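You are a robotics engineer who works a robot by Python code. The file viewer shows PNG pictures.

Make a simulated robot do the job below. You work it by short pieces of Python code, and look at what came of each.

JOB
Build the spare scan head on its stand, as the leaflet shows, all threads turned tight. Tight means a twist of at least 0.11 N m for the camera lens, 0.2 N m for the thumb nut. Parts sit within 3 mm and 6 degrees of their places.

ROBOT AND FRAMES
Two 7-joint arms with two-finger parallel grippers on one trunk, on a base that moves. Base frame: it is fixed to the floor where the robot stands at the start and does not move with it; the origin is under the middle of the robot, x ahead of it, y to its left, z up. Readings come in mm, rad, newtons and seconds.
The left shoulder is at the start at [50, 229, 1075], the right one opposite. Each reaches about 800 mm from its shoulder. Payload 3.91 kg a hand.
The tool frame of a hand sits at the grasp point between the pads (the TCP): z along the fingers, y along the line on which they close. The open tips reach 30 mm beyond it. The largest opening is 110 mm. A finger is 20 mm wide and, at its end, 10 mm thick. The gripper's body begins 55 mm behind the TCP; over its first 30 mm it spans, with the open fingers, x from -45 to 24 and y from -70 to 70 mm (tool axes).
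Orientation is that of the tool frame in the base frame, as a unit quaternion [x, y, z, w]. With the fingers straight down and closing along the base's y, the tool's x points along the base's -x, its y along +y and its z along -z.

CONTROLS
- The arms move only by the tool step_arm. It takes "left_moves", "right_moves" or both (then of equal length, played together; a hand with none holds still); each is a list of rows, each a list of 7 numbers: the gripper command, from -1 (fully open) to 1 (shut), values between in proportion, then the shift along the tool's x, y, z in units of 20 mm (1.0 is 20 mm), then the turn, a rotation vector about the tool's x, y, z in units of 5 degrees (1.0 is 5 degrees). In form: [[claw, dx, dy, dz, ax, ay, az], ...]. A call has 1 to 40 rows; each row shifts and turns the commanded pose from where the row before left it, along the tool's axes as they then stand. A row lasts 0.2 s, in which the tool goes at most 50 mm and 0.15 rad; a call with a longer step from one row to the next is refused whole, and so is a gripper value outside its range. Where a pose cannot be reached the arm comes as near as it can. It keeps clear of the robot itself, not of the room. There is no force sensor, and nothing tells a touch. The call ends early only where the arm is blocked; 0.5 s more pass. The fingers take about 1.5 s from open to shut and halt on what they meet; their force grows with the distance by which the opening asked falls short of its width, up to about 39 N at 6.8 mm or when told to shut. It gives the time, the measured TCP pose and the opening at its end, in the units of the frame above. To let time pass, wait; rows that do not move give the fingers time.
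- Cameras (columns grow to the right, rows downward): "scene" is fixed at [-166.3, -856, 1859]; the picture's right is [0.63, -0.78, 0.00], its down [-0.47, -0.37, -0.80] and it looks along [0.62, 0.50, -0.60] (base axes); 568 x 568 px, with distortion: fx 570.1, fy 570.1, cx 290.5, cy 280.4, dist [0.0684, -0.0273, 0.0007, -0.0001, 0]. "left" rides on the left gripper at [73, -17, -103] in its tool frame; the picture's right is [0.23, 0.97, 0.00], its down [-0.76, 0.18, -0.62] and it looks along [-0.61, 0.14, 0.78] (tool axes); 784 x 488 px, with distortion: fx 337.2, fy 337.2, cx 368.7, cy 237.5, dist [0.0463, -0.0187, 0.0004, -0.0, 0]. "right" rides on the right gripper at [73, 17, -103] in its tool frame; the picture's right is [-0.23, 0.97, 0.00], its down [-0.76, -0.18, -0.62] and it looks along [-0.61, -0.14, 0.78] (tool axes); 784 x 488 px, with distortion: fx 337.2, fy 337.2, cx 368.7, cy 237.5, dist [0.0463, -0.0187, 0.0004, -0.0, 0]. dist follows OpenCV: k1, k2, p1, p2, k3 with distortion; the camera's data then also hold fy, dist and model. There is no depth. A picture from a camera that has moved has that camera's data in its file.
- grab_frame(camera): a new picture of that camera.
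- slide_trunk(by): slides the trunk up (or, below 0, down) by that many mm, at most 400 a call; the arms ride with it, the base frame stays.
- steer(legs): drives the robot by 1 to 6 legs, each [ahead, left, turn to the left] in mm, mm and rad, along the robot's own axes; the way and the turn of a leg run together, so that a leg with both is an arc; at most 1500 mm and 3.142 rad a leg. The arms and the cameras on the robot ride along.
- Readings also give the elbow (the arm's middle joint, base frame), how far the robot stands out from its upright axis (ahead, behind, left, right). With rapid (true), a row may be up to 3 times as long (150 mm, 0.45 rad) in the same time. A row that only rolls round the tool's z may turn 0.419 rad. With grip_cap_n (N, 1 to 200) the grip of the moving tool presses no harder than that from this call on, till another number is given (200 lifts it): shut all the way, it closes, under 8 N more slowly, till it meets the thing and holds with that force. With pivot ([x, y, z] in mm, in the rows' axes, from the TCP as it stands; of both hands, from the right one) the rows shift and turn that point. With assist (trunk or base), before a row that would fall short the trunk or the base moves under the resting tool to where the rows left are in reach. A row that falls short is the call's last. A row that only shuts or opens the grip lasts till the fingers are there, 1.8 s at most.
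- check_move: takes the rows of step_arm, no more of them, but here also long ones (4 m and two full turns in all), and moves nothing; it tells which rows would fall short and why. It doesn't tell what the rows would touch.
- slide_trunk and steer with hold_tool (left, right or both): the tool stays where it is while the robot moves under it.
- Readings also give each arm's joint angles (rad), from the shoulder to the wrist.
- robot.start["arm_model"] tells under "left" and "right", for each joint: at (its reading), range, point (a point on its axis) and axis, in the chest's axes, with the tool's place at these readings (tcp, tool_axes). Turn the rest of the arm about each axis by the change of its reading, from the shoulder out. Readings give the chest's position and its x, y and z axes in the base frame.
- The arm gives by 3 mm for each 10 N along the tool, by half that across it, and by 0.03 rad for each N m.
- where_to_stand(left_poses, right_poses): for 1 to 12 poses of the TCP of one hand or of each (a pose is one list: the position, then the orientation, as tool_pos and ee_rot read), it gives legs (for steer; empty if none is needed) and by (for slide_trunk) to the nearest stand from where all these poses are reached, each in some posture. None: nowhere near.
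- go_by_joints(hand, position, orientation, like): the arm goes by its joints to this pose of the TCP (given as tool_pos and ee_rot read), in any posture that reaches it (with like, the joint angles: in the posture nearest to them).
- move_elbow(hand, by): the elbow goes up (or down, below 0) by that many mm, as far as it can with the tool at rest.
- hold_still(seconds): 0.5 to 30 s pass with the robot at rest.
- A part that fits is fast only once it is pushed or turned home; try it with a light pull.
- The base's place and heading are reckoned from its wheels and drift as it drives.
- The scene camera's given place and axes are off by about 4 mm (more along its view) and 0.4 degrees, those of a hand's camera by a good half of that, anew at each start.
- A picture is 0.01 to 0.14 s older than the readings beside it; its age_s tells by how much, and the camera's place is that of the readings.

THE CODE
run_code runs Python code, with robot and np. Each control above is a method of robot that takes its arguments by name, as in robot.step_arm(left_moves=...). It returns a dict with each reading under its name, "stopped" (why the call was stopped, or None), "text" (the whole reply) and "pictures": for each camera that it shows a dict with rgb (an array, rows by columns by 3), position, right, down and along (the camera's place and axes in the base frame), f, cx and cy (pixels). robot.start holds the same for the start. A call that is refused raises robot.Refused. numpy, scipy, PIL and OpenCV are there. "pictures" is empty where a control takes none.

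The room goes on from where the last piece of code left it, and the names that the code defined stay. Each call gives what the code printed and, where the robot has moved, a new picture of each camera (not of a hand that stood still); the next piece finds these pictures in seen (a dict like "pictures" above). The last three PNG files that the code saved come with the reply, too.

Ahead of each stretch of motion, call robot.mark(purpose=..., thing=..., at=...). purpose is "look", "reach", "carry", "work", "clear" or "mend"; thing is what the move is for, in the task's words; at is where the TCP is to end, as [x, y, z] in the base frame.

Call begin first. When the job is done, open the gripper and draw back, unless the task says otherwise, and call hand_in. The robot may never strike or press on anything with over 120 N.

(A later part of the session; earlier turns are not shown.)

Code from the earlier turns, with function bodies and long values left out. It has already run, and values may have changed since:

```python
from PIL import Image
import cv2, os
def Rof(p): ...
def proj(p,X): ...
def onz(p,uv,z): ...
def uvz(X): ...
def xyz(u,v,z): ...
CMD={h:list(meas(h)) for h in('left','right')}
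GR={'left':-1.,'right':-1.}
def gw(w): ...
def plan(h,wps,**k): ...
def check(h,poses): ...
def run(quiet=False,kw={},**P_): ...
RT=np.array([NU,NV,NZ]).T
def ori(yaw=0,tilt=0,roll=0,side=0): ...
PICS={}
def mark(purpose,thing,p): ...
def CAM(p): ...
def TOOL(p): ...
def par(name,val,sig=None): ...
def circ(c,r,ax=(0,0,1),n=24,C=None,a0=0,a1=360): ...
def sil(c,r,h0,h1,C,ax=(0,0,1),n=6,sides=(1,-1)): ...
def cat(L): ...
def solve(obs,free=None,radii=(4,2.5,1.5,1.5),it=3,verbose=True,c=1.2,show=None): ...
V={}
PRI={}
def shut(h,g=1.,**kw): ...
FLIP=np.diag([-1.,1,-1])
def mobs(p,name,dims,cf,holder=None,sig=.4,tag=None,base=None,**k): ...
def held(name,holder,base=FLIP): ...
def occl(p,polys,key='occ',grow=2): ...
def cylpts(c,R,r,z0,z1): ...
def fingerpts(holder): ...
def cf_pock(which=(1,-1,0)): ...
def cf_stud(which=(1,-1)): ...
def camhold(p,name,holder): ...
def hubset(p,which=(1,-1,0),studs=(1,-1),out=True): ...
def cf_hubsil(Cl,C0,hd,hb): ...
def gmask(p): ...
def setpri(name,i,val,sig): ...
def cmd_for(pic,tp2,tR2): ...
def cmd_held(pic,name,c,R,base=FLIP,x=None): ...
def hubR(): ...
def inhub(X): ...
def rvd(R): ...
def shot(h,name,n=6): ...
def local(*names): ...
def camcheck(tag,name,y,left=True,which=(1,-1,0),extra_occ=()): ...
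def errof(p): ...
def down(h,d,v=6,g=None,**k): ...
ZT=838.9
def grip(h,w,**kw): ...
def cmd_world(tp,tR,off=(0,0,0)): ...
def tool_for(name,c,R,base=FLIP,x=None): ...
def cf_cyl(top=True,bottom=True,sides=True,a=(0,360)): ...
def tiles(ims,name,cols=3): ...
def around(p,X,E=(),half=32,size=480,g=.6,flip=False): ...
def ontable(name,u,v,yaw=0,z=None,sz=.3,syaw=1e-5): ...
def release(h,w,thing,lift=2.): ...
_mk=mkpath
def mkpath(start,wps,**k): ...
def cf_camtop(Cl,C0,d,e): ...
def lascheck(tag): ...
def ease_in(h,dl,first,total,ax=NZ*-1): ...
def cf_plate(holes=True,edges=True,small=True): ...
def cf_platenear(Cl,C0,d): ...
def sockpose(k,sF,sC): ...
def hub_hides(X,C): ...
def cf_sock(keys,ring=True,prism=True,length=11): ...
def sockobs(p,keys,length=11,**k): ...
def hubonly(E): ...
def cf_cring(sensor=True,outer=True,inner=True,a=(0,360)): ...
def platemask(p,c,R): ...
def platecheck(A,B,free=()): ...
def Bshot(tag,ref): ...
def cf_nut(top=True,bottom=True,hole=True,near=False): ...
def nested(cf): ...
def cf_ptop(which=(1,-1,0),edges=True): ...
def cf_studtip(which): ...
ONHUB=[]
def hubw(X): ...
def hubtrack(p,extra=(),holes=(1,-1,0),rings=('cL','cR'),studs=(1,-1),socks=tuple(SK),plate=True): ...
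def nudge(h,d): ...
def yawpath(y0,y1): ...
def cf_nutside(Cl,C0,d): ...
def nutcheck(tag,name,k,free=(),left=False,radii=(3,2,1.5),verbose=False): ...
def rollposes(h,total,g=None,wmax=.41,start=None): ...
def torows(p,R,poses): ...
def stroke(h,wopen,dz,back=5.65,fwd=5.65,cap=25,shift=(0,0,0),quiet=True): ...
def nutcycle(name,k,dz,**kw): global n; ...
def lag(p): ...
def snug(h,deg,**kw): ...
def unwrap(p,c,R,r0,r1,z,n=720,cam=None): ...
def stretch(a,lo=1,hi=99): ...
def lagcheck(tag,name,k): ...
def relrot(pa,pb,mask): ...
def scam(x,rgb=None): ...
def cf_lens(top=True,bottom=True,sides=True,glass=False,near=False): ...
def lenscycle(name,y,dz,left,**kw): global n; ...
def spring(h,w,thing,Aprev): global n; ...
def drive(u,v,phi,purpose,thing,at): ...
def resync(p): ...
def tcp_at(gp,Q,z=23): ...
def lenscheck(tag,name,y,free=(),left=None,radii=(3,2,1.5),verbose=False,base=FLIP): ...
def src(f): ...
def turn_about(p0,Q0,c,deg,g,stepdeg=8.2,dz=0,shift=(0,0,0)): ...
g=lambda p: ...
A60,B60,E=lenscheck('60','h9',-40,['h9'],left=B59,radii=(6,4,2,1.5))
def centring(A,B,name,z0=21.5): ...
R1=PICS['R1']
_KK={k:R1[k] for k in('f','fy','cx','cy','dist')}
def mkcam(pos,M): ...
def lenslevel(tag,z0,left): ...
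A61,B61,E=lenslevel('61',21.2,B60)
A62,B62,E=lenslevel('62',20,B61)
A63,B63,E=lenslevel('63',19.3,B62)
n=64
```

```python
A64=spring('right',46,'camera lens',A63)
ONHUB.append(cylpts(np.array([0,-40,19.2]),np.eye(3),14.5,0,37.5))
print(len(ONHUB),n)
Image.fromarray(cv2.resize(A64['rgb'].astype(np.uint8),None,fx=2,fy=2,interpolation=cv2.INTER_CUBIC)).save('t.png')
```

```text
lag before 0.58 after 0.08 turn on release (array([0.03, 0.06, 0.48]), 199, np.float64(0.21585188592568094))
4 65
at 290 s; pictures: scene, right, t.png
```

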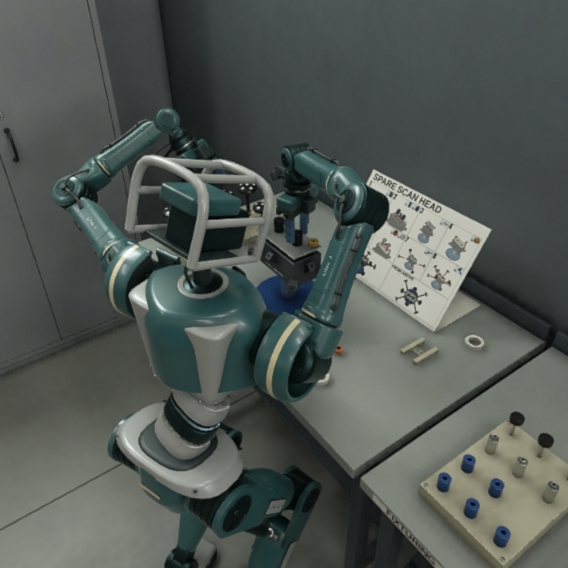

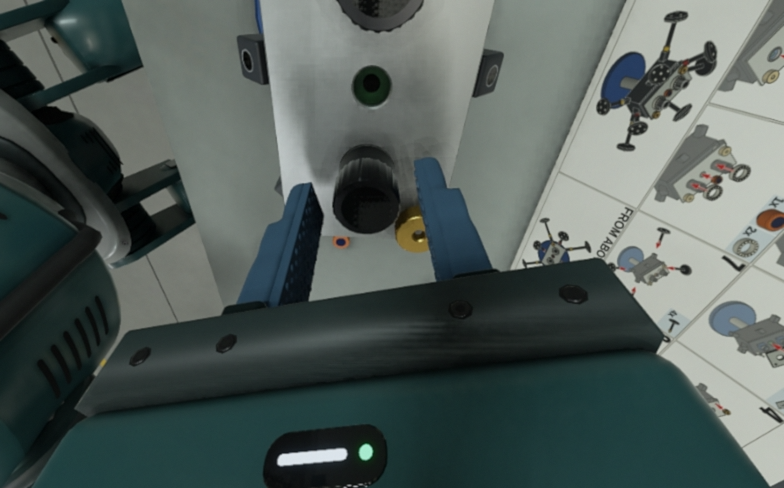

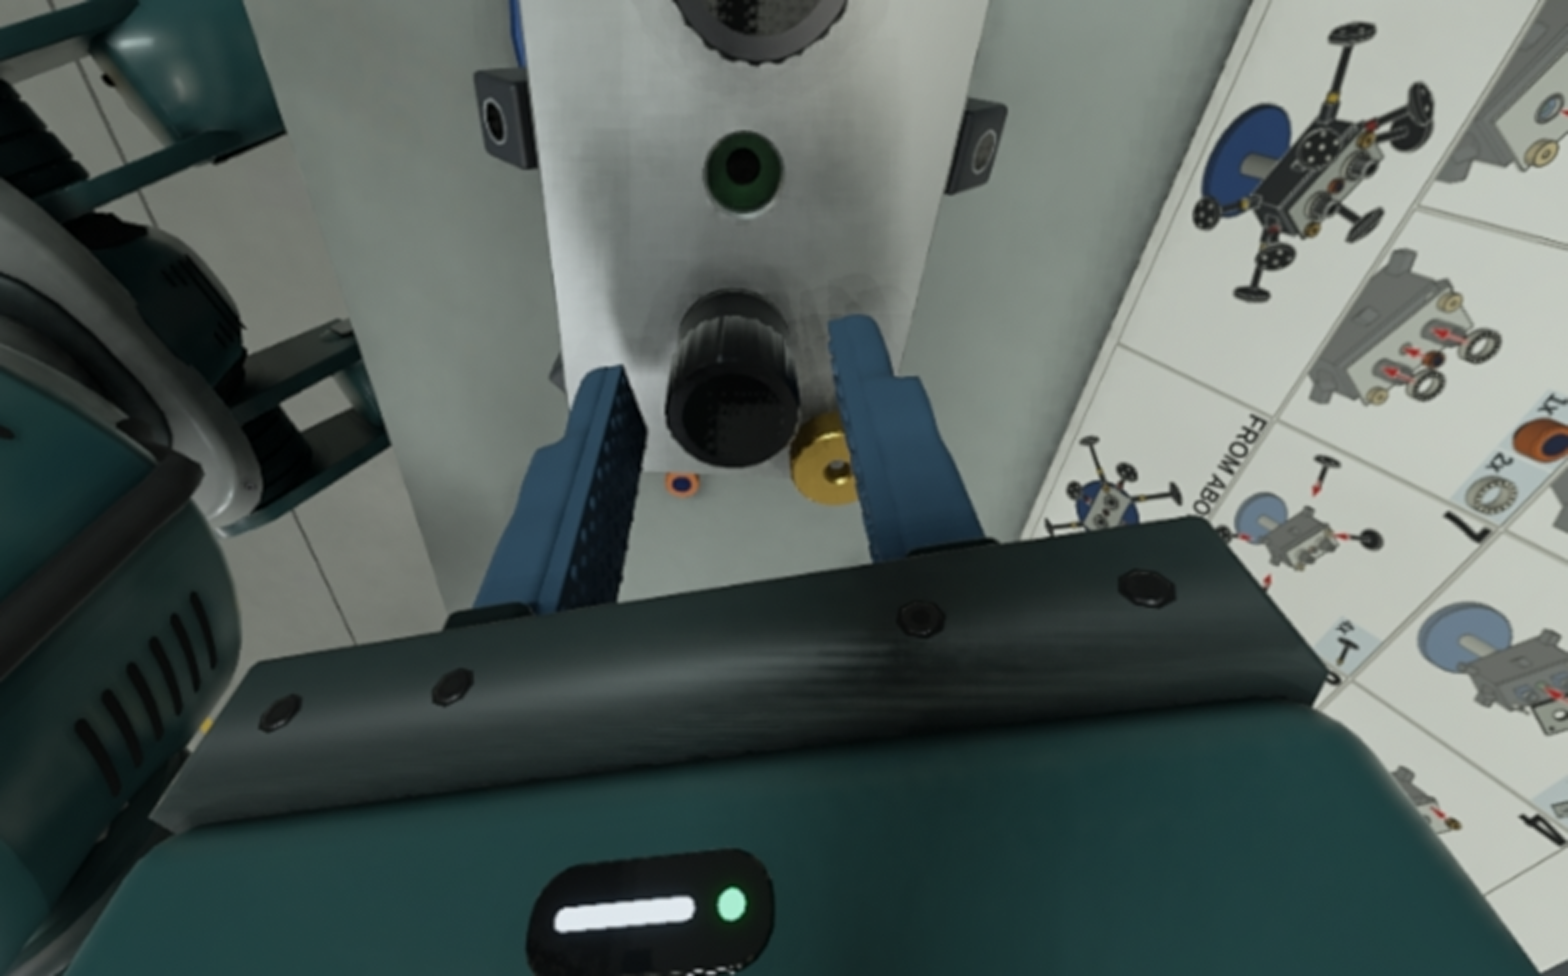

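```python
print([k for k in PICS])
def best(X,k=9,margin=25):
    L=[]
    for nm,p in PICS.items():
        if 'tp' not in p or 'h' not in p: continue
        try: c=CAM(p)
        except Exception as e: continue
        Y=(np.array(X)-c['position'])@Rof(c)
        if Y[2]<30 or np.hypot(Y[0],Y[1])/Y[2]>1.3: continue
        uv=proj(c,X)[0]
        if margin<uv[0]<784-margin and margin<uv[1]<488-margin and gmask(p)[int(uv[1]),int(uv[0])]==0: L.append((Y[2],nm,np.degrees(np.arcsin((c['position'][2]-X[2])/np.linalg.norm(Y)))))
    return sorted(L)[:k]
capX=np.array([768,-84.5,848.]);L=best(capX,12);print(L)
ims=[]
for d,nm,el in L:
    im=around(PICS[nm],capX,(),half=int(25*337/d)+2,size=400,g=.8).copy();cv2.putText(im,'%s %.0f'%(nm,el),(5,20),0,.7,(255,255,0),2);ims.append(im)
tiles(ims,'t.png',4)
```

```text
['R1', 'L1', 'R2', 'R3', 'R3b', 'G1', 'A1', 'B1', 'A2', 'B2', 'A3', 'B3', 'A4', 'B4', 'A5', 'B5', 'R4', 'G2', 'A6', 'B6', 'A7', 'A8', 'R5', 'G3', 'A9', 'B9', 'A10', 'B10', 'A11', 'B11', 'R6', 'G4', 'A12', 'B12', 'A13', 'B13', 'A14', 'B14', 'R7', 'G5', 'A15', 'B15', 'A16', 'A17', 'A18', 'B18', 'A19', 'A20', 'A21', 'A22', 'A23', 'B23', 'A24', 'A24b', 'A25', 'A26', 'A27', 'A28', 'A29', 'G6', 'A30', 'B30', 'A31', 'A32', 'A33', 'A34', 'A35', 'A36', 'A37', 'A38', 'A39', 'A40', 'A41', 'B41', 'A42', 'A43', 'A44', 'A45', 'G7', 'A46', 'B46', 'A47', 'B47', 'A48', 'B48', 'A49', 'B49', 'A50', 'B50', 'A51', 'B51', 'A52', 'B52', 'A53', 'B53', 'A54', 'B54', 'R8', 'G8', 'A55', 'B55', 'A56', 'B56', 'A57', 'B57', 'A58', 'B58', 'A59', 'B59', 'A60', 'B60', 'A61', 'B61', 'A62', 'B62', 'A63', 'B63', 'A64']
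[(np.float64(139.4139811055113), 'G1', np.float64(66.74617300438746)), (np.float64(164.65183976182456), 'G7', np.float64(44.472656927679274)), (np.float64(186.43422824748532), 'R3', np.float64(73.74911285344454)), (np.float64(186.46597413079877), 'R3b', np.float64(73.55997124693477)), (np.float64(201.7404649624537), 'R7', np.float64(37.13952459850441)), (np.float64(206.19216284484847), 'G4', np.float64(28.697994972751946)), (np.float64(300.6052442226583), 'A26', np.float64(60.28237382624147)), (np.float64(311.3479877162153), 'A8', np.float64(53.79821621509271)), (np.float64(324.04442029743103), 'A5', np.float64(45.5691352022533)), (np.float64(324.2660571940993), 'A7', np.float64(55.141529782812185)), (np.float64(331.8269863613769), 'A6', np.float64(55.84142482181922)), (np.float64(336.75522627097826), 'A4', np.float64(46.92626565520662))]
at 290 s; pictures: t.png
```

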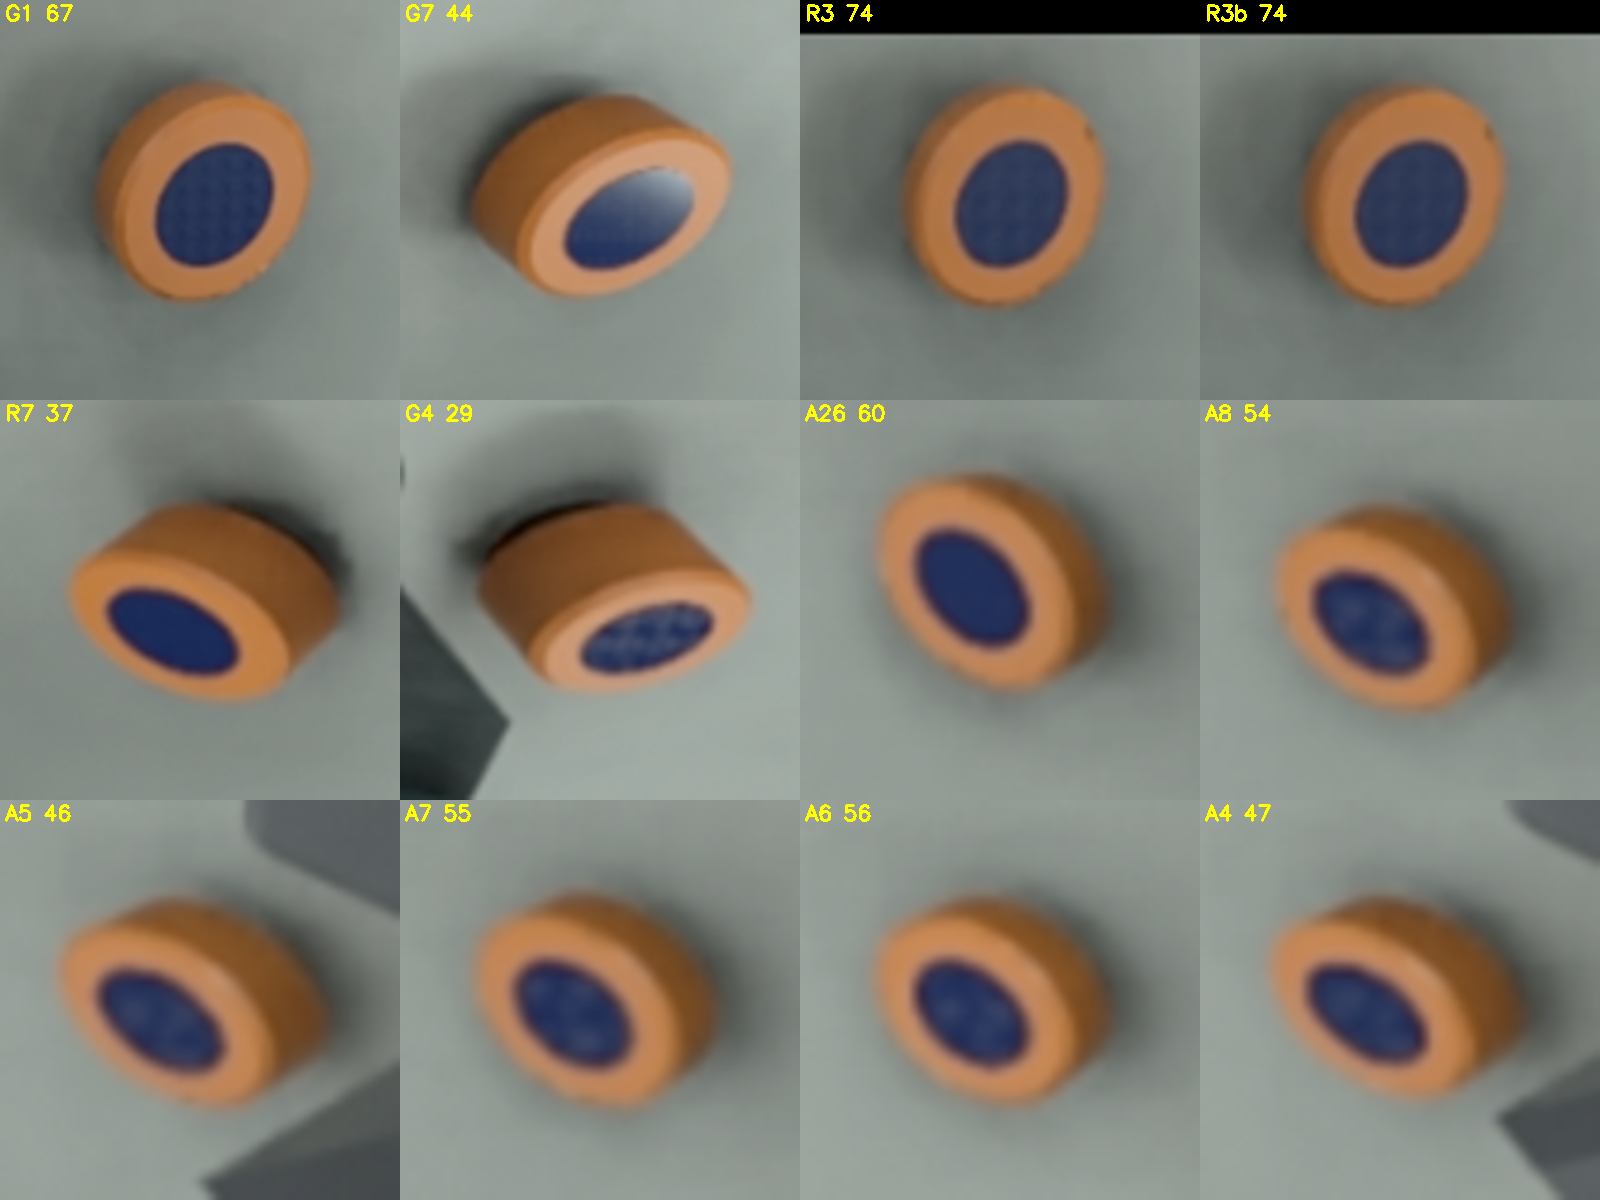

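```python
def cf_cap(top=True,bottom=True,sides=True,win=True):
    """d: dia, top z, body's lower edge z, window dia, edge radius"""
    def cf(Cl,C0,d):
        L=[];r=d[4]
        if win: L.append(circ((0,0,d[1]),d[3]/2,n=16))
        if top: L.append(circ((0,0,d[1]-r*.3),d[0]/2-r*.3,n=12,C=Cl,a0=105,a1=255))
        if bottom: L.append(circ((0,0,d[2]),d[0]/2,n=10,C=Cl,a0=-65,a1=65))
        if sides: L.append(sil((0,0,0),d[0]/2,d[2]+1.5,d[1]-2.5,Cl,n=4))
        return cat(L)
    return cf
ontable('cap',768,-84.5,sz=1e-5);par('capd',[22,14,3,13,1.2],[2,3,3,2,1e-5])
PS=[PICS[k] for k in('G1','G7','R3b','R7','G4','A26','A8','A5')]
E=[mobs(p,'cap',['capd'],cf_cap(),occ=np.zeros((488,784),np.uint8)) for p in PS]
solve(E,free=['cap','capd'],radii=(5,3,2,1.5))
solve(E,free=['cap','capd']+['d_'+p['name'] for p in PS][:0],radii=(1.5,),verbose=False)
tiles([around(p,V['cap'][:3]+[0,0,8],E,half=int(22*337/((V['cap'][:3]-CAM(p)['position'])@CAM(p)['along'])),size=400) for p in PS],'t.png',4)
ims=[]
for X in([674,-130,845.],[1070,-265,845.]):
    X=np.array(X);L=best(X,4);print(L)
    for d,nm,el in L:
        im=around(PICS[nm],X,(),half=int(42*337/d)+2,size=400,g=1).copy();cv2.putText(im,'%s %.0f'%(nm,el),(5,20),0,.7,(255,255,0),2);ims.append(im)
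tiles(ims,'t2.png',4)
```

```text
cap [767.61 -85.23 838.9    0.     0.     0.  ] +- [0.02 0.03 0.   0.   0.   0.  ]
capd [22.8  15.07  3.68 13.63  1.2 ] +- [0.05 0.04 0.07 0.05 0.  ]
G1/cap n46 0.34; G7/cap n46 0.92; R3b/cap n46 0.37; R7/cap n46 1.11; G4/cap n46 0.27; A26/cap n26 1.14; A8/cap n46 0.56; A5/cap n46 0.35
[(np.float64(173.4527122790782), 'G3', np.float64(42.37745839837762)), (np.float64(179.23333511179803), 'G5', np.float64(44.376213646961105)), (np.float64(196.75376254808626), 'R5', np.float64(47.351754837642915)), (np.float64(205.55693321458037), 'R7', np.float64(49.33471021610861))]
[(np.float64(182.67948933731515), 'R6', np.float64(50.88952875827496)), (np.float64(258.6364024993435), 'G3', np.float64(25.428290112753007)), (np.float64(281.7788445868337), 'R5', np.float64(29.502693764145796)), (np.float64(308.65062149235723), 'R3', np.float64(33.27645412039986))]
at 290 s; pictures: t.png, t2.png
```

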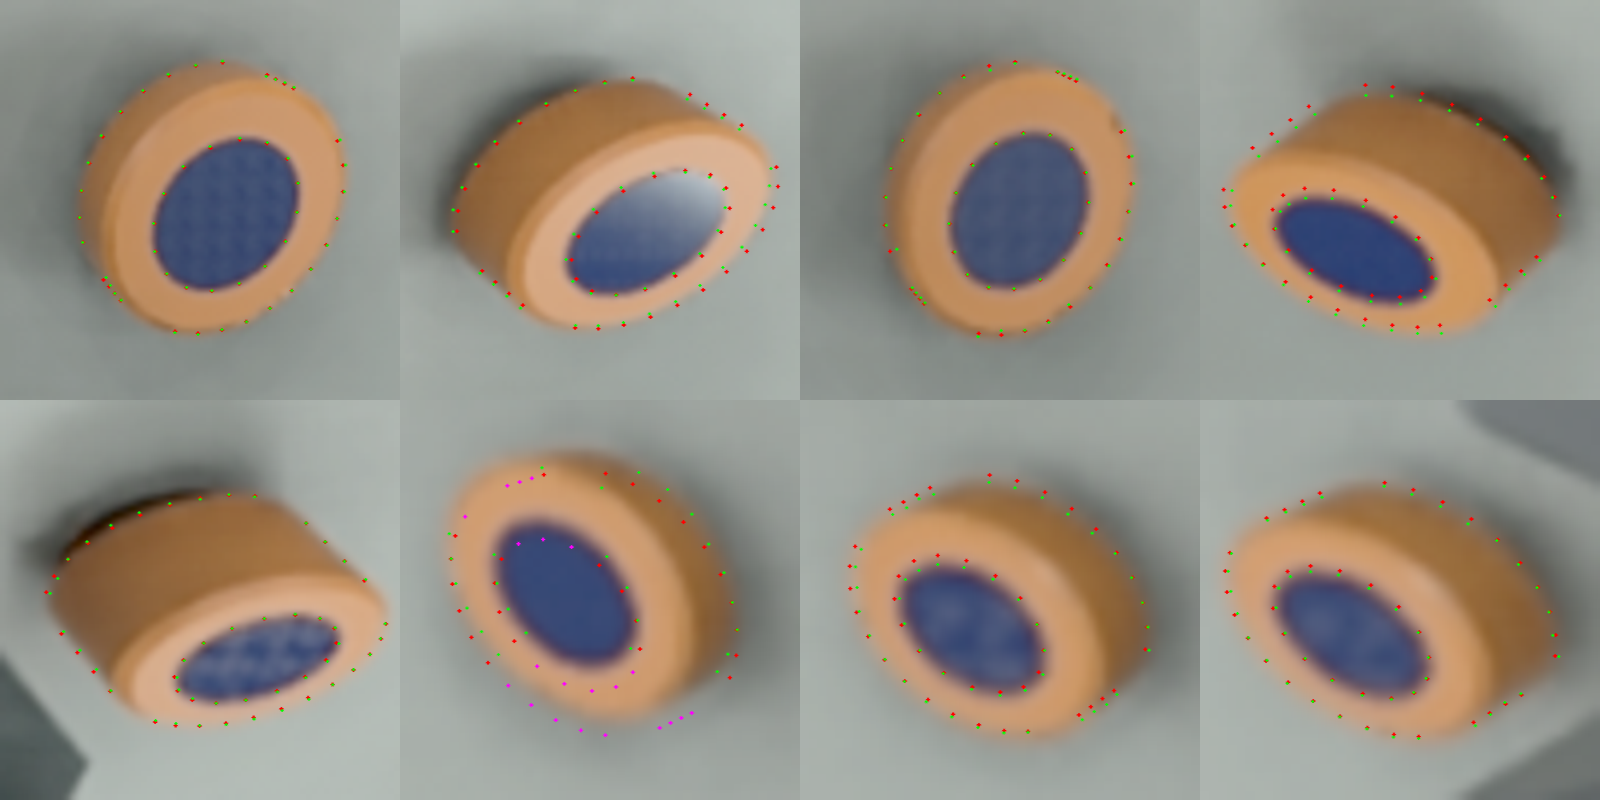

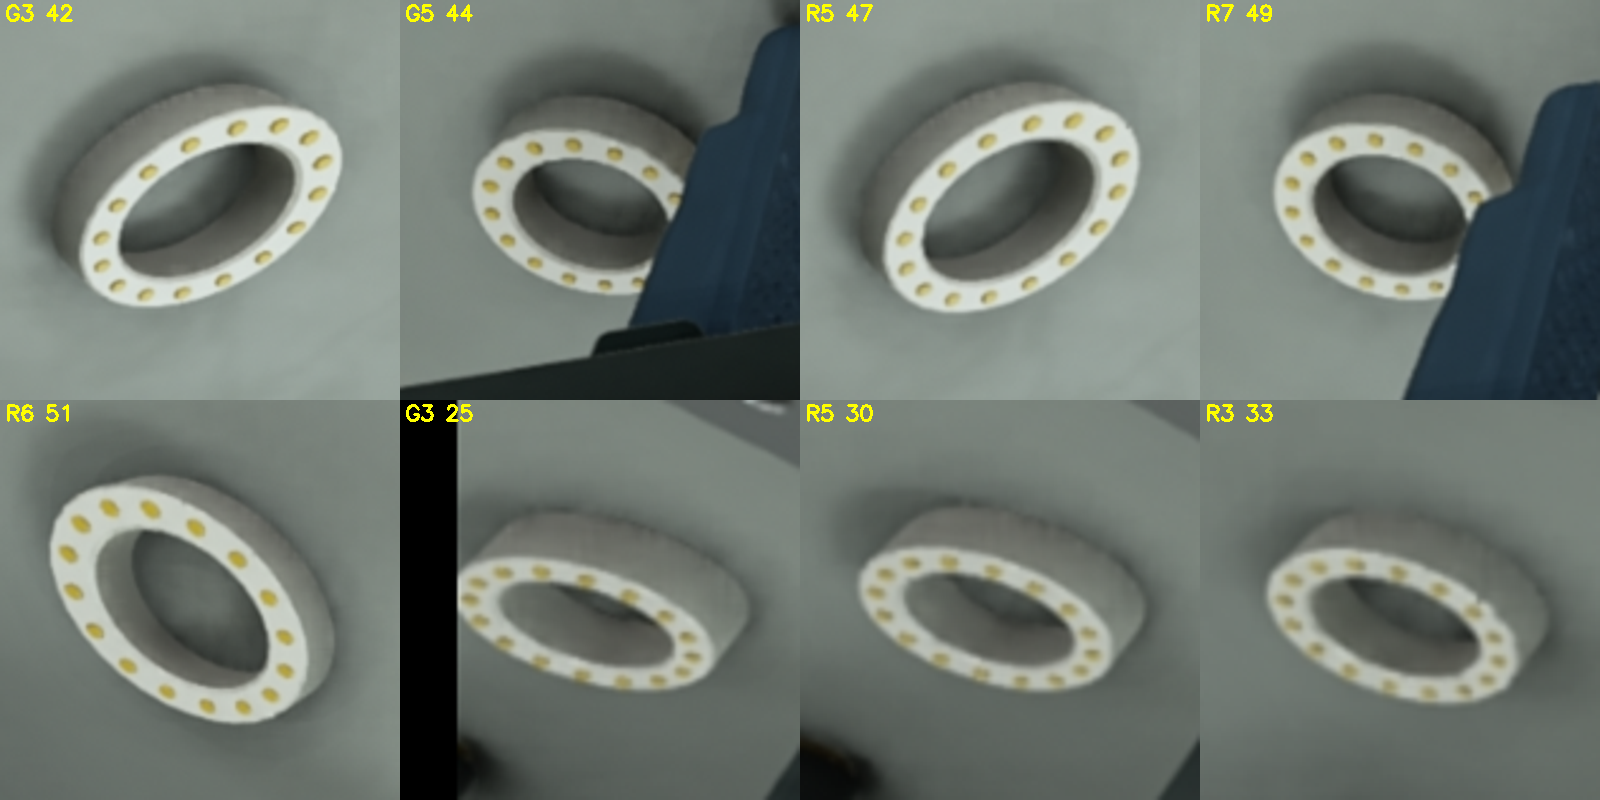

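```python
def cf_ring(top=True,inner=True,bottom=True,sides=True,low=True):
    """d: outer dia, height, inner dia at top, inner dia at bottom, z of bottom"""
    def cf(Cl,C0,d):
        L=[]
        if top: L.append(circ((0,0,d[1]),d[0]/2,n=24,C=Cl))
        if inner: L.append(circ((0,0,d[1]),d[2]/2,n=10,C=Cl,a0=-70,a1=70))
        if low: L.append(circ((0,0,d[4]),d[3]/2,n=6,C=Cl,a0=145,a1=215))
        if bottom: L.append(circ((0,0,d[4]),d[0]/2,n=10,C=Cl,a0=-65,a1=65))
        if sides: L.append(sil((0,0,0),d[0]/2,2,d[1]-2,Cl,n=4))
        return cat(L)
    return cf
ontable('ring1',674,-130,sz=1e-5);ontable('ring2',1070,-265,sz=1e-5);par('ringd',[44,11,31,30,0],[2,3,3,3,1])
Z=np.zeros((488,784),np.uint8)
P1_=[PICS[k] for k in('G3','G5','R5','R7')];P2_=[PICS[k] for k in('R6','G3','R5','R3')]
# start from the top face's centre
for nm,PS in(('ring1',P1_),('ring2',P2_)):
    obs=[]
    for p in PS:
        c=CAM(p);uv=proj(c,V[nm][:3]+[0,0,10])[0].round().astype(int);h=45;x0,y0=max(uv[0]-h,0),max(uv[1]-h,0)
        im=p['rgb'][y0:uv[1]+h,x0:uv[0]+h].astype(float);m=(im[...,0]-im[...,2]>35)&(im[...,1]-im[...,2]>25)
        ys,xs=np.nonzero(m);X=np.array([onz(c,(x+x0,y+y0),ZT+11) for x,y in zip(xs,ys)])
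        A_=np.c_[2*X[:,:2],np.ones(len(X))];s=np.linalg.lstsq(A_,(X[:,:2]**2).sum(1),rcond=None)[0];print(nm,p['name'],s[:2],np.sqrt(s[2]+s[0]**2+s[1]**2));obs.append(s[:2])
    V[nm][:2]=np.mean(obs,0)
E=[mobs(p,'ring1',['ringd'],cf_ring(),occ=Z) for p in P1_]+[mobs(p,'ring2',['ringd'],cf_ring(low=p['name']=='R6'),occ=Z) for p in P2_]
solve(E,free=['ring1','ring2','ringd'],radii=(4,3,2,1.5))
tiles([around(o.p,V[nm][:3]+[0,0,6],[o],half=int(38*337/((V[nm][:3]-CAM(o.p)['position'])@CAM(o.p)['along'])),size=400,g=1) for o,nm in zip(E,['ring1']*4+['ring2']*4)],'t.png',4)
```

```text
ring1 G3 [ 675.71 -129.95] 19.469286017321004
ring1 G5 [ 674.32 -128.61] 19.602605351499072
ring1 R5 [ 675.09 -129.69] 19.527688181629838
ring1 R7 [ 674.45 -128.52] 19.602691224421196
ring2 R6 [1071.84 -263.97] 19.585493299225462
ring2 G3 [1072.66 -264.24] 19.572308949303125
ring2 R5 [1072.   -263.88] 19.51984971808534
ring2 R3 [1073.14 -263.76] 19.641464104649888
ring1 [ 675.19 -129.46  838.9     0.      0.      0.  ] +- [0.04 0.08 0.   0.   0.   0.  ]
ring2 [1071.78 -263.98  838.9     0.      0.      0.  ] +- [0.09 0.03 0.   0.   0.   0.  ]
ringd [45.94 10.53 31.29 31.39 -0.48] +- [0.05 0.07 0.11 0.2  0.1 ]
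G3/ring1 n49 0.95; G5/ring1 n35 1.29; R5/ring1 n56 0.54; R7/ring1 n39 1.20; R6/ring2 n58 0.32; G3/ring2 n48 0.41; R5/ring2 n52 0.36; R3/ring2 n50 0.86
at 290 s; pictures: t.png
```

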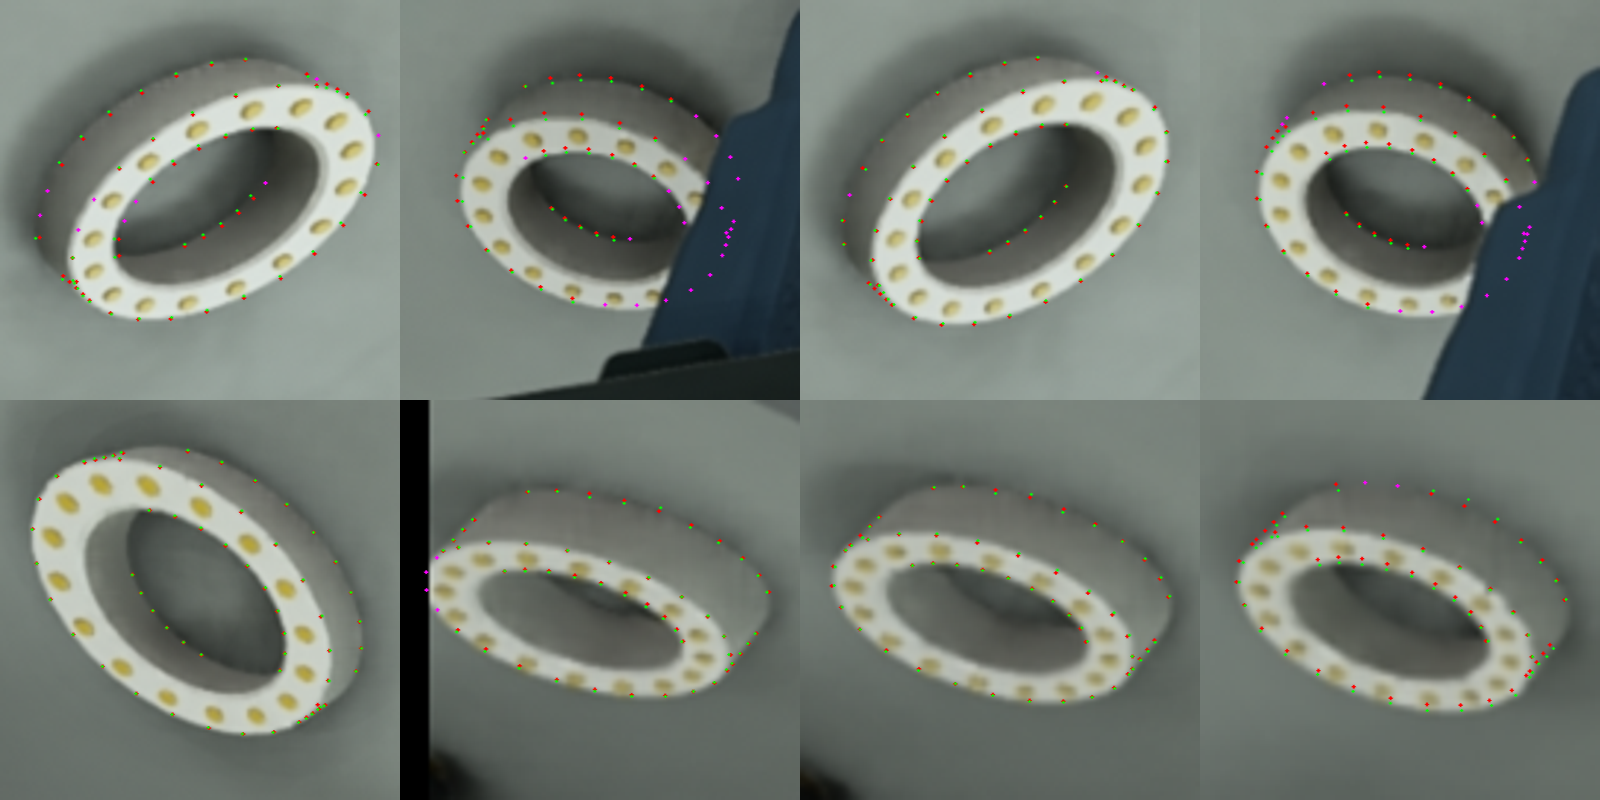

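```python
p0,Q0=CMD['right'];print(uvz(p0),np.degrees(np.arctan2(*(-(RT.T@Q0)[:2,0])[::-1])))
Qc=ori(-55);g=gw(40)
pc,_=cmd_world(V['cap'][:3]+[0,0,35.3],RT.T@Qc)
ps=plan('right',[(p0+[0,0,34],Q0,GR['right'],110),(xyz(772,-62,1120),ori(-70),g),(pc+[0,0,130],Qc,g),(pc+[0,0,28],Qc,g,150)],v=220,blend=30)
ps+=[ps[-1]]*2
print(len(ps),check('right',ps))
print(np.array([uvz(x[0]) for x in ps]).round())
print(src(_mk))
```

```text
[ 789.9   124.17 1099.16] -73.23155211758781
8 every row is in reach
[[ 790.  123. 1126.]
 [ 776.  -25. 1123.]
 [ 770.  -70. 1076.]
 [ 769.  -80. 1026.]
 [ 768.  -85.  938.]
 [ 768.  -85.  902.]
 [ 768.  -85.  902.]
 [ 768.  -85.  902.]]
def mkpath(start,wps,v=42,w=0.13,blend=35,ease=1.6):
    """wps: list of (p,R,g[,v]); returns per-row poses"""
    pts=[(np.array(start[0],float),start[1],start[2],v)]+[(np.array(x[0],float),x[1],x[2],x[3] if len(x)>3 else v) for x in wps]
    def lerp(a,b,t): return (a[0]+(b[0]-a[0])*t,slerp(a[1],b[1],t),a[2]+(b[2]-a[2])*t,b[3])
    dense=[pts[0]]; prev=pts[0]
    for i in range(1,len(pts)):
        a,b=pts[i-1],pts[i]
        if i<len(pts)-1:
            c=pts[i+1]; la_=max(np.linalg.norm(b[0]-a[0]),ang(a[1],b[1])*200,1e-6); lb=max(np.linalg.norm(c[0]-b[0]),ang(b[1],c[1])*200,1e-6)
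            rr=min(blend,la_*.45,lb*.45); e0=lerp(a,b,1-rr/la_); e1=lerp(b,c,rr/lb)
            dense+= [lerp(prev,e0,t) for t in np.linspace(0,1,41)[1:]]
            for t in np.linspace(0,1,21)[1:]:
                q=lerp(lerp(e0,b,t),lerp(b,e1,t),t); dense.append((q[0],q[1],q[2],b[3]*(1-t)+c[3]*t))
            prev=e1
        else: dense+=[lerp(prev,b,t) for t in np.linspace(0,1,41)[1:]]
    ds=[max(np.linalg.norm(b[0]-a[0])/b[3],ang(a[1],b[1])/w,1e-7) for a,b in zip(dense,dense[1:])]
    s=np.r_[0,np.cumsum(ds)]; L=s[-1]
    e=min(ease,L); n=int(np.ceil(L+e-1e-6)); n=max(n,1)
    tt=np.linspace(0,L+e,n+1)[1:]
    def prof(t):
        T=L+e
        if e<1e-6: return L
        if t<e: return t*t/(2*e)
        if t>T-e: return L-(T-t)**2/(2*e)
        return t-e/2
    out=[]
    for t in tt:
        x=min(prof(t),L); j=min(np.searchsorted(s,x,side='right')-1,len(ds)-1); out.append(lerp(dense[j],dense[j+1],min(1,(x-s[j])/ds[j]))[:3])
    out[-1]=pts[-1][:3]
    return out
at 290 s; pictures: scene
```

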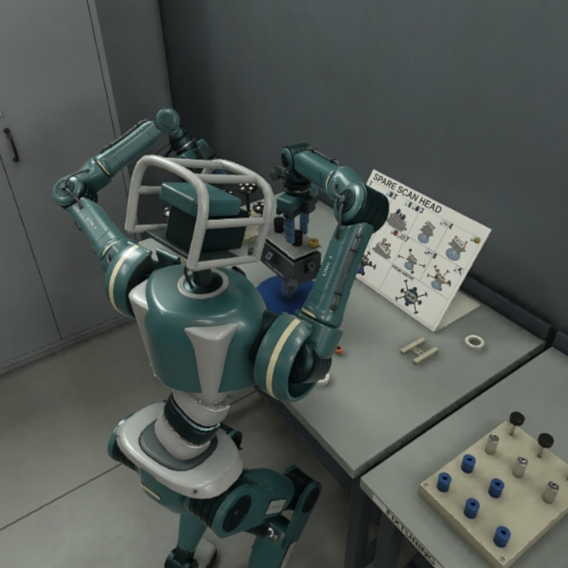

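```python
ps=plan('right',[(p0+[0,0,36],Q0,GR['right'],26),(xyz(772,-62,1120),ori(-65),g),(pc+[0,0,130],Qc,g),(pc+[0,0,26],Qc,g,34)],blend=30)
ps+=[ps[-1]]*2
print(len(ps),check('right',ps))
mark('reach','orange cap',pc)
run(right=ps)
R9=shot('right','R9')
ontable('capN',*V['cap'][:2],sz=.4)
E=[mobs(R9,'capN',['capd'],cf_cap(),occ=Z)]
solve(E,free=['capN'],radii=(6,4,2,1.5));tp,tR=TOOL(R9);print('cap in tool',tR.T@(V['capN'][:3]-tp),V['capN'][:3]-V['cap'][:3],errof(R9))
tiles([around(R9,V['capN'][:3]+[0,0,8],E,half=60,size=600)],'t.png',1)
```

```text
15 every row is in reach
right t 293.4 uvz [767.32 -84.98 900.1 ] err [-0.58 -0.44 -0.1 ] rot err deg [0.23 0.12 0.18] w 39.7 q [2.311, 0.689, -2.3, 2.335, 1.873, -1.063, 2.651] elbow [ 783.78 -351.06 1228.9 ] chest z 1072.6
capN [767.31 -85.78 839.02   0.     0.     0.  ] +- [0.07 0.15 0.31 0.   0.   0.  ]
R9/capN n46 0.20
cap in tool [ 0.22 -0.54 61.31] [-0.31 -0.55  0.12] (array([ 0.54, -0.48,  0.13]), array([ 0.06,  0.26, -0.17]))
at 293 s; pictures: scene, right, t.png
```

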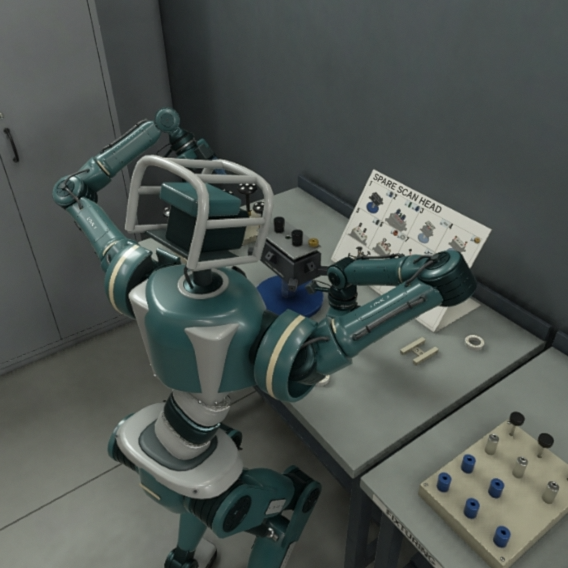

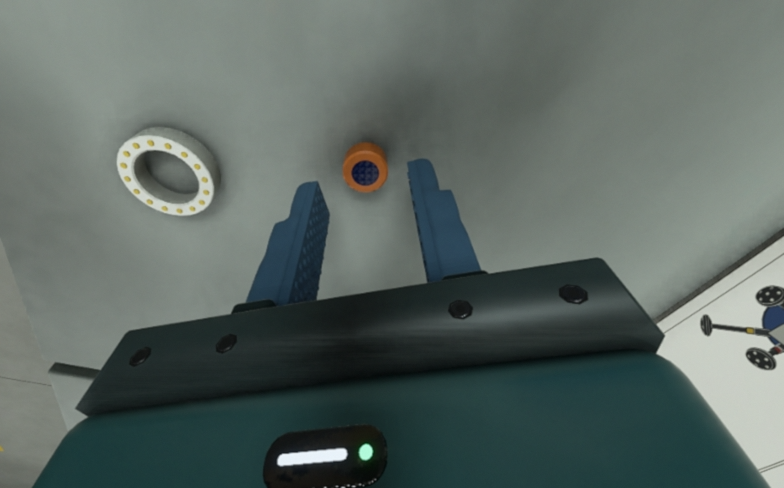

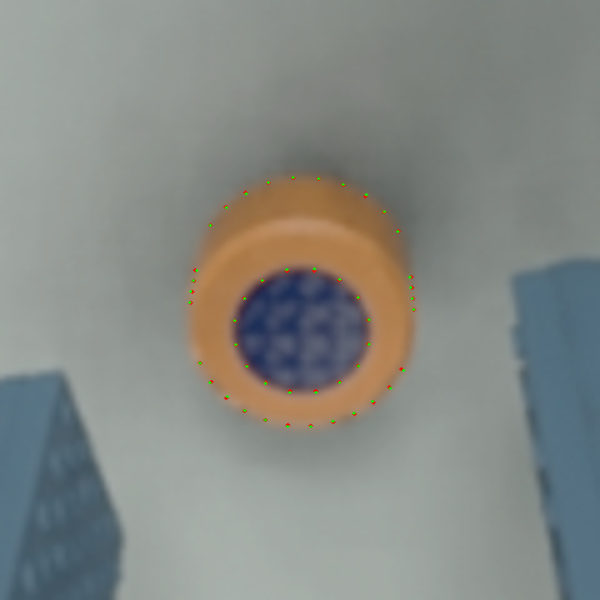

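```python
p0,Q0=CMD['right'];pg=p0+Q0@np.array([.2,-.5,25.8])
run(right=plan('right',[(pg,Q0,GR['right'])],v=16),quiet=True);shut('right')
G9=shot('right','G9');par('h9c',[0,0,35.5,0,0,0],[1,1,.5,.3,.3,1e-5])
E=[mobs(G9,'h9c',['capd'],cf_cap(),G9)]
solve(E,free=['h9c'],radii=(4,2,1.5));print(errof(G9),TOOL(G9)[0])
tiles([around(G9,held('h9c',G9)[0]+[0,0,8],E,half=60,size=600)],'t.png',1)
```

```text
width 21.4 t 295.4
h9c [-0.04 -0.17 35.53  0.01  0.11  0.  ] +- [0.21 0.1  0.33 0.29 0.27 0.  ]
G9/h9c n32 0.27
(array([ 1.02, -0.2 ,  0.7 ]), array([-0.04,  0.25, -0.16])) [768.11 -85.55 875.1 ]
at 295 s; pictures: scene, right, t.png
```

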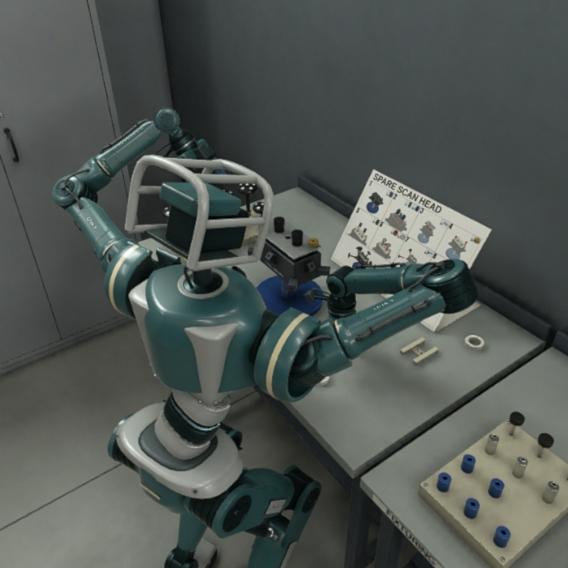

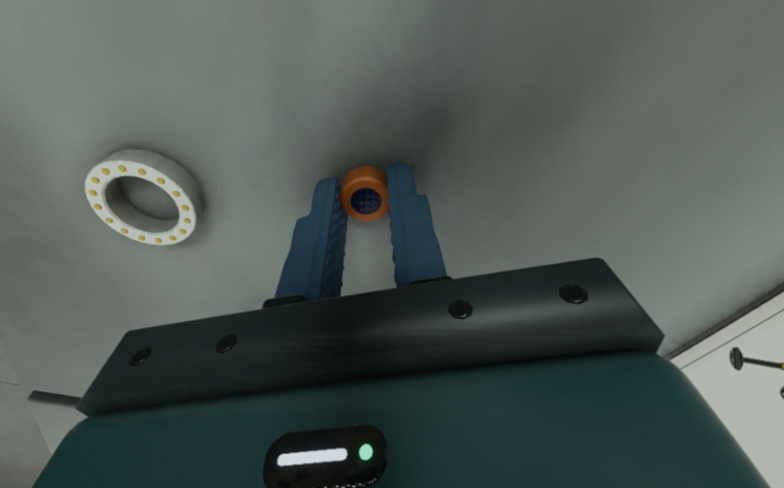

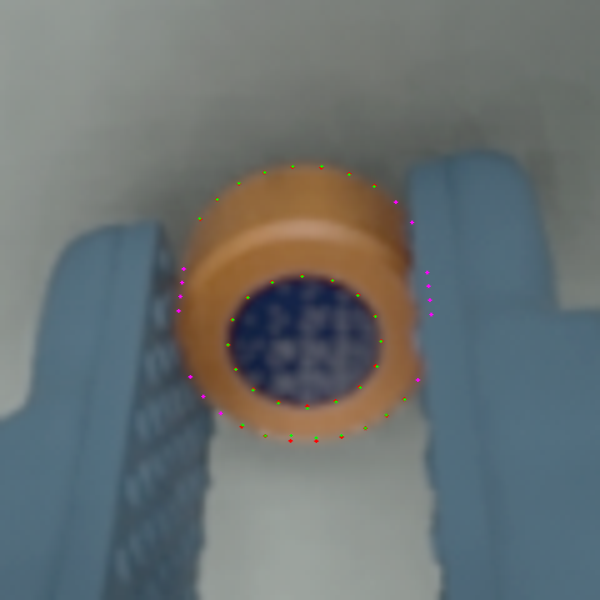

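```python
print(V['plateH'],V['plated'])
p0,Q0=CMD['right'];Qh=ori(-62)
hole=hubw(V['plateH'][:3]);print(hole)
tp=hole+[0,0,6+35.5];ph,_=cmd_world(tp,RT.T@Qh,off=(.3,0,0))
ps=plan('right',[(p0+[0,0,130],Q0,1),(xyz(772,-55,1136),Qh,1),(ph+[0,0,48],Qh,1),(ph,Qh,1,22)],blend=34);ps+=[ps[-1]]*2
print(len(ps),check('right',ps));print(np.array([uvz(x[0]) for x in ps]).round().tolist())
```

```text
[-0.03 -0.4  19.59  0.    0.    0.  ] [ 89.5  169.63  39.99  27.29  16.7    4.39   7.3 ]
[ 789.38  163.58 1046.95]
17 every row is in reach
[[767.0, -85.0, 887.0], [767.0, -85.0, 923.0], [767.0, -85.0, 965.0], [768.0, -83.0, 1006.0], [769.0, -75.0, 1047.0], [770.0, -66.0, 1087.0], [772.0, -52.0, 1125.0], [775.0, -13.0, 1136.0], [779.0, 28.0, 1136.0], [782.0, 69.0, 1136.0], [785.0, 110.0, 1136.0], [788.0, 151.0, 1135.0], [789.0, 164.0, 1114.0], [789.0, 164.0, 1095.0], [789.0, 164.0, 1088.0], [789.0, 164.0, 1088.0], [789.0, 164.0, 1088.0]]
at 295 s; pictures: scene
```

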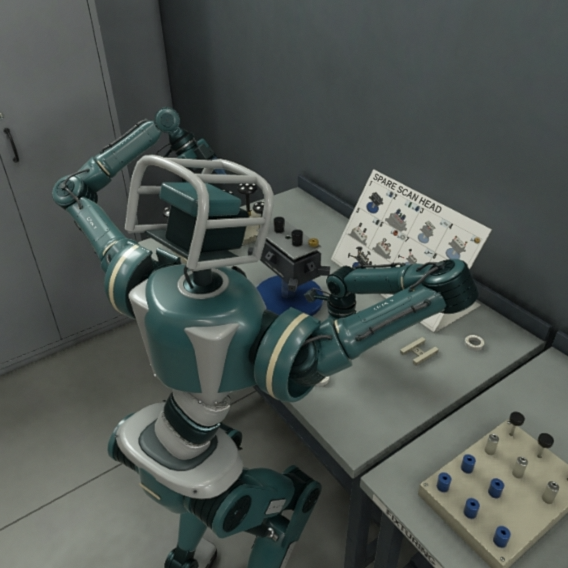

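```python
mark('carry','orange cap',ph-[0,0,10])
run(right=ps)
def partcheck(tag,name,dims,cfA,cfB,tgt,shape,left=None,free=(),radii=(4,2,1.5),holes=(0,),base=FLIP,h='right',verbose=False,half=70):
    A=shot(h,'A'+tag);PRI['d_A'+tag]=(np.zeros(6),np.array([.8,.8,.8,.15,.15,.3]))
    c,R=held(name,A,base);N=[cylpts(c,R,*shape)]
    E=hubtrack(A,N,studs=(),rings=(),holes=holes)+[mobs(A,name,dims,cfA,A,base=base,occ=occl(A,[hubw(x) for x in ONHUB if hubw(x)[:,2].max()>c[2]+shape[2]+5],key=None))]
    fr=['d_A'+tag]+list(free);B=None
    if left is not None:
        B=Bshot(tag,left);E+=hubtrack(B,N+fingerpts(A),holes=(),rings=(),studs=());fr+=['d_B'+tag]
        if cfB: E+=[mobs(B,name,dims,cfB,A,base=base,occ=occl(B,fingerpts(A)+[hubw(x) for x in ONHUB if (hubw(x).mean(0)-c)[:2]@(CAM(B)['position']-c)[:2]>2000],key=None))]
    solve(E,free=fr,radii=radii,verbose=verbose)
    c,R=held(name,A,base);print(tag,'part vs target',inhub(c)-tgt,'axis',np.degrees(R[:2,2]),'in hand',V[name],'err',*errof(A),'w',A['w'],'q7',A['q'][6])
    tiles([around(A,c+[0,0,5],E,half=half,size=600)]+([around(B,c+[0,0,5],E,half=50,size=600,flip=True)] if B is not None else []),'t.png',2)
    return A,B,E
A65,B65,E=partcheck('65','h9c',['capd'],cf_cap(),None,V['plateH'][:3],(11.5,3,15.2),left=B63,free=['h9c'],verbose=True);n=66
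```

```text
right t 298.9 uvz [ 790.39  164.82 1087.8 ] err [ 1.06  0.55 -0.65] rot err deg [-0.05 -0.25  0.06] w 21.4 q [2.32, -0.044, -1.909, 1.255, 2.389, -1.525, 2.56] elbow [ 750.05 -131.34 1280.8 ] chest z 1072.9
d_A65 [-0.71  0.7  -0.19 -0.03 -0.14  0.13] +- [0.08 0.14 0.1  0.08 0.06 0.04]
d_B65 [ 0.06  0.27 -0.77  0.    0.03  0.  ] +- [0.23 0.19 0.24 0.04 0.06 0.05]
h9c [-0.2  -0.18 35.55 -0.   -0.01  0.  ] +- [0.22 0.11 0.36 0.29 0.27 0.  ]
A65/plate n23 0.49; A65/sock n45 0.13; A65/sring n31 0.26; A65/h9c n27 0.24; B65/plate n15 0.46; B65/sock n97 0.57; B65/sring n48 0.19
65 part vs target [-0.1   1.11  5.78] axis [-0.28  0.15] in hand [-0.2  -0.18 35.55 -0.   -0.01  0.  ] err [ 0.09  1.45 -0.17] [-0.15 -0.28  0.01] w 21.4 q7 2.56
at 299 s; pictures: scene, right, t.png
```

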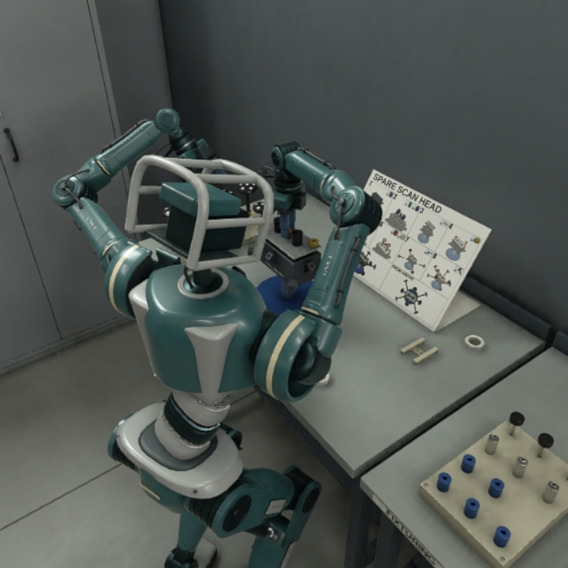

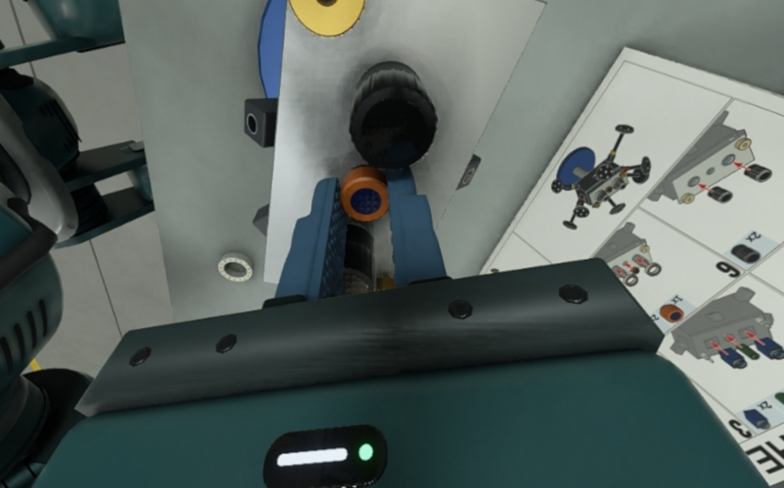

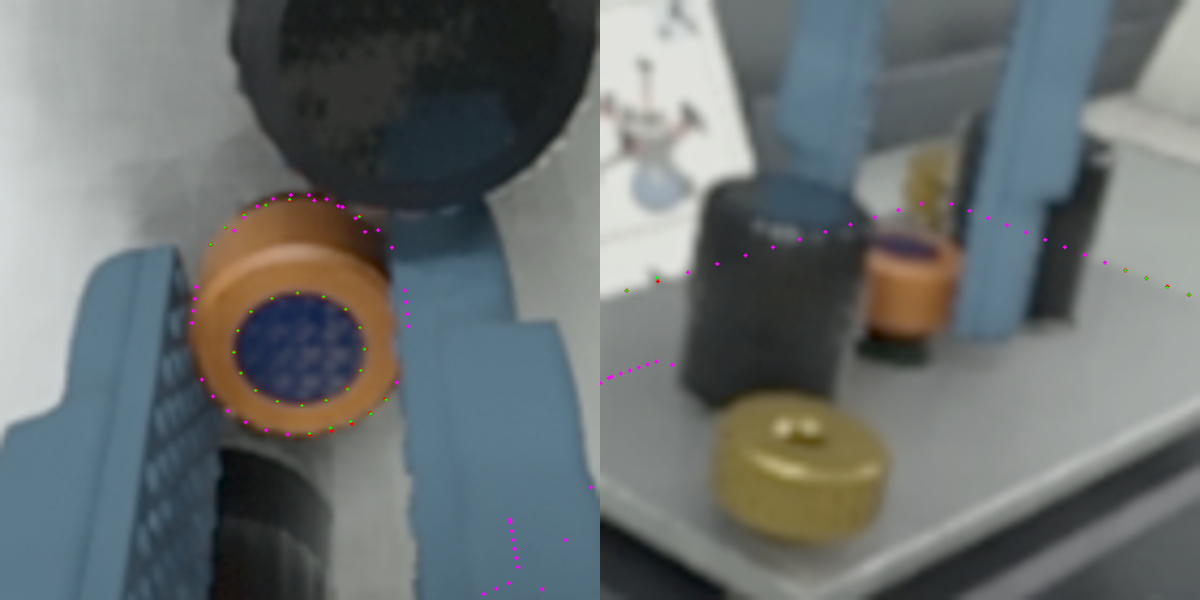

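```python
c,R=held('h9c',A65);cb=CAM(B65)
def drawc(p,curves,X,half=24,size=900,flip=True,g=.6):
    im=around(p,X,(),half=half,size=size,g=g).copy();uv0=proj(CAM(p),X)[0].round().astype(int)-half;s=size/(2*half)
    cols=[(255,0,0),(0,255,0),(0,160,255),(255,255,0),(255,0,255)]
    for k,cu in enumerate(curves):
        for q in proj(CAM(p),cu): cv2.circle(im,tuple(((q-uv0+.5)*s).round().astype(int).tolist()),2,cols[k%5],-1)
    return np.ascontiguousarray(im[::-1,::-1]) if flip else im
hole=hubw(V['plateH'][:3])
tiles([drawc(B65,[],c,size=700),drawc(B65,[circ(c,8,n=30)[0],circ(c+[0,0,3.7],11.4,n=30)[0],circ(hole,8.35,n=30)[0],circ(c+[0,0,15],6.8,n=30)[0]],c,size=700)],'t.png',2)
```

```text
at 299 s; pictures: t.png
```

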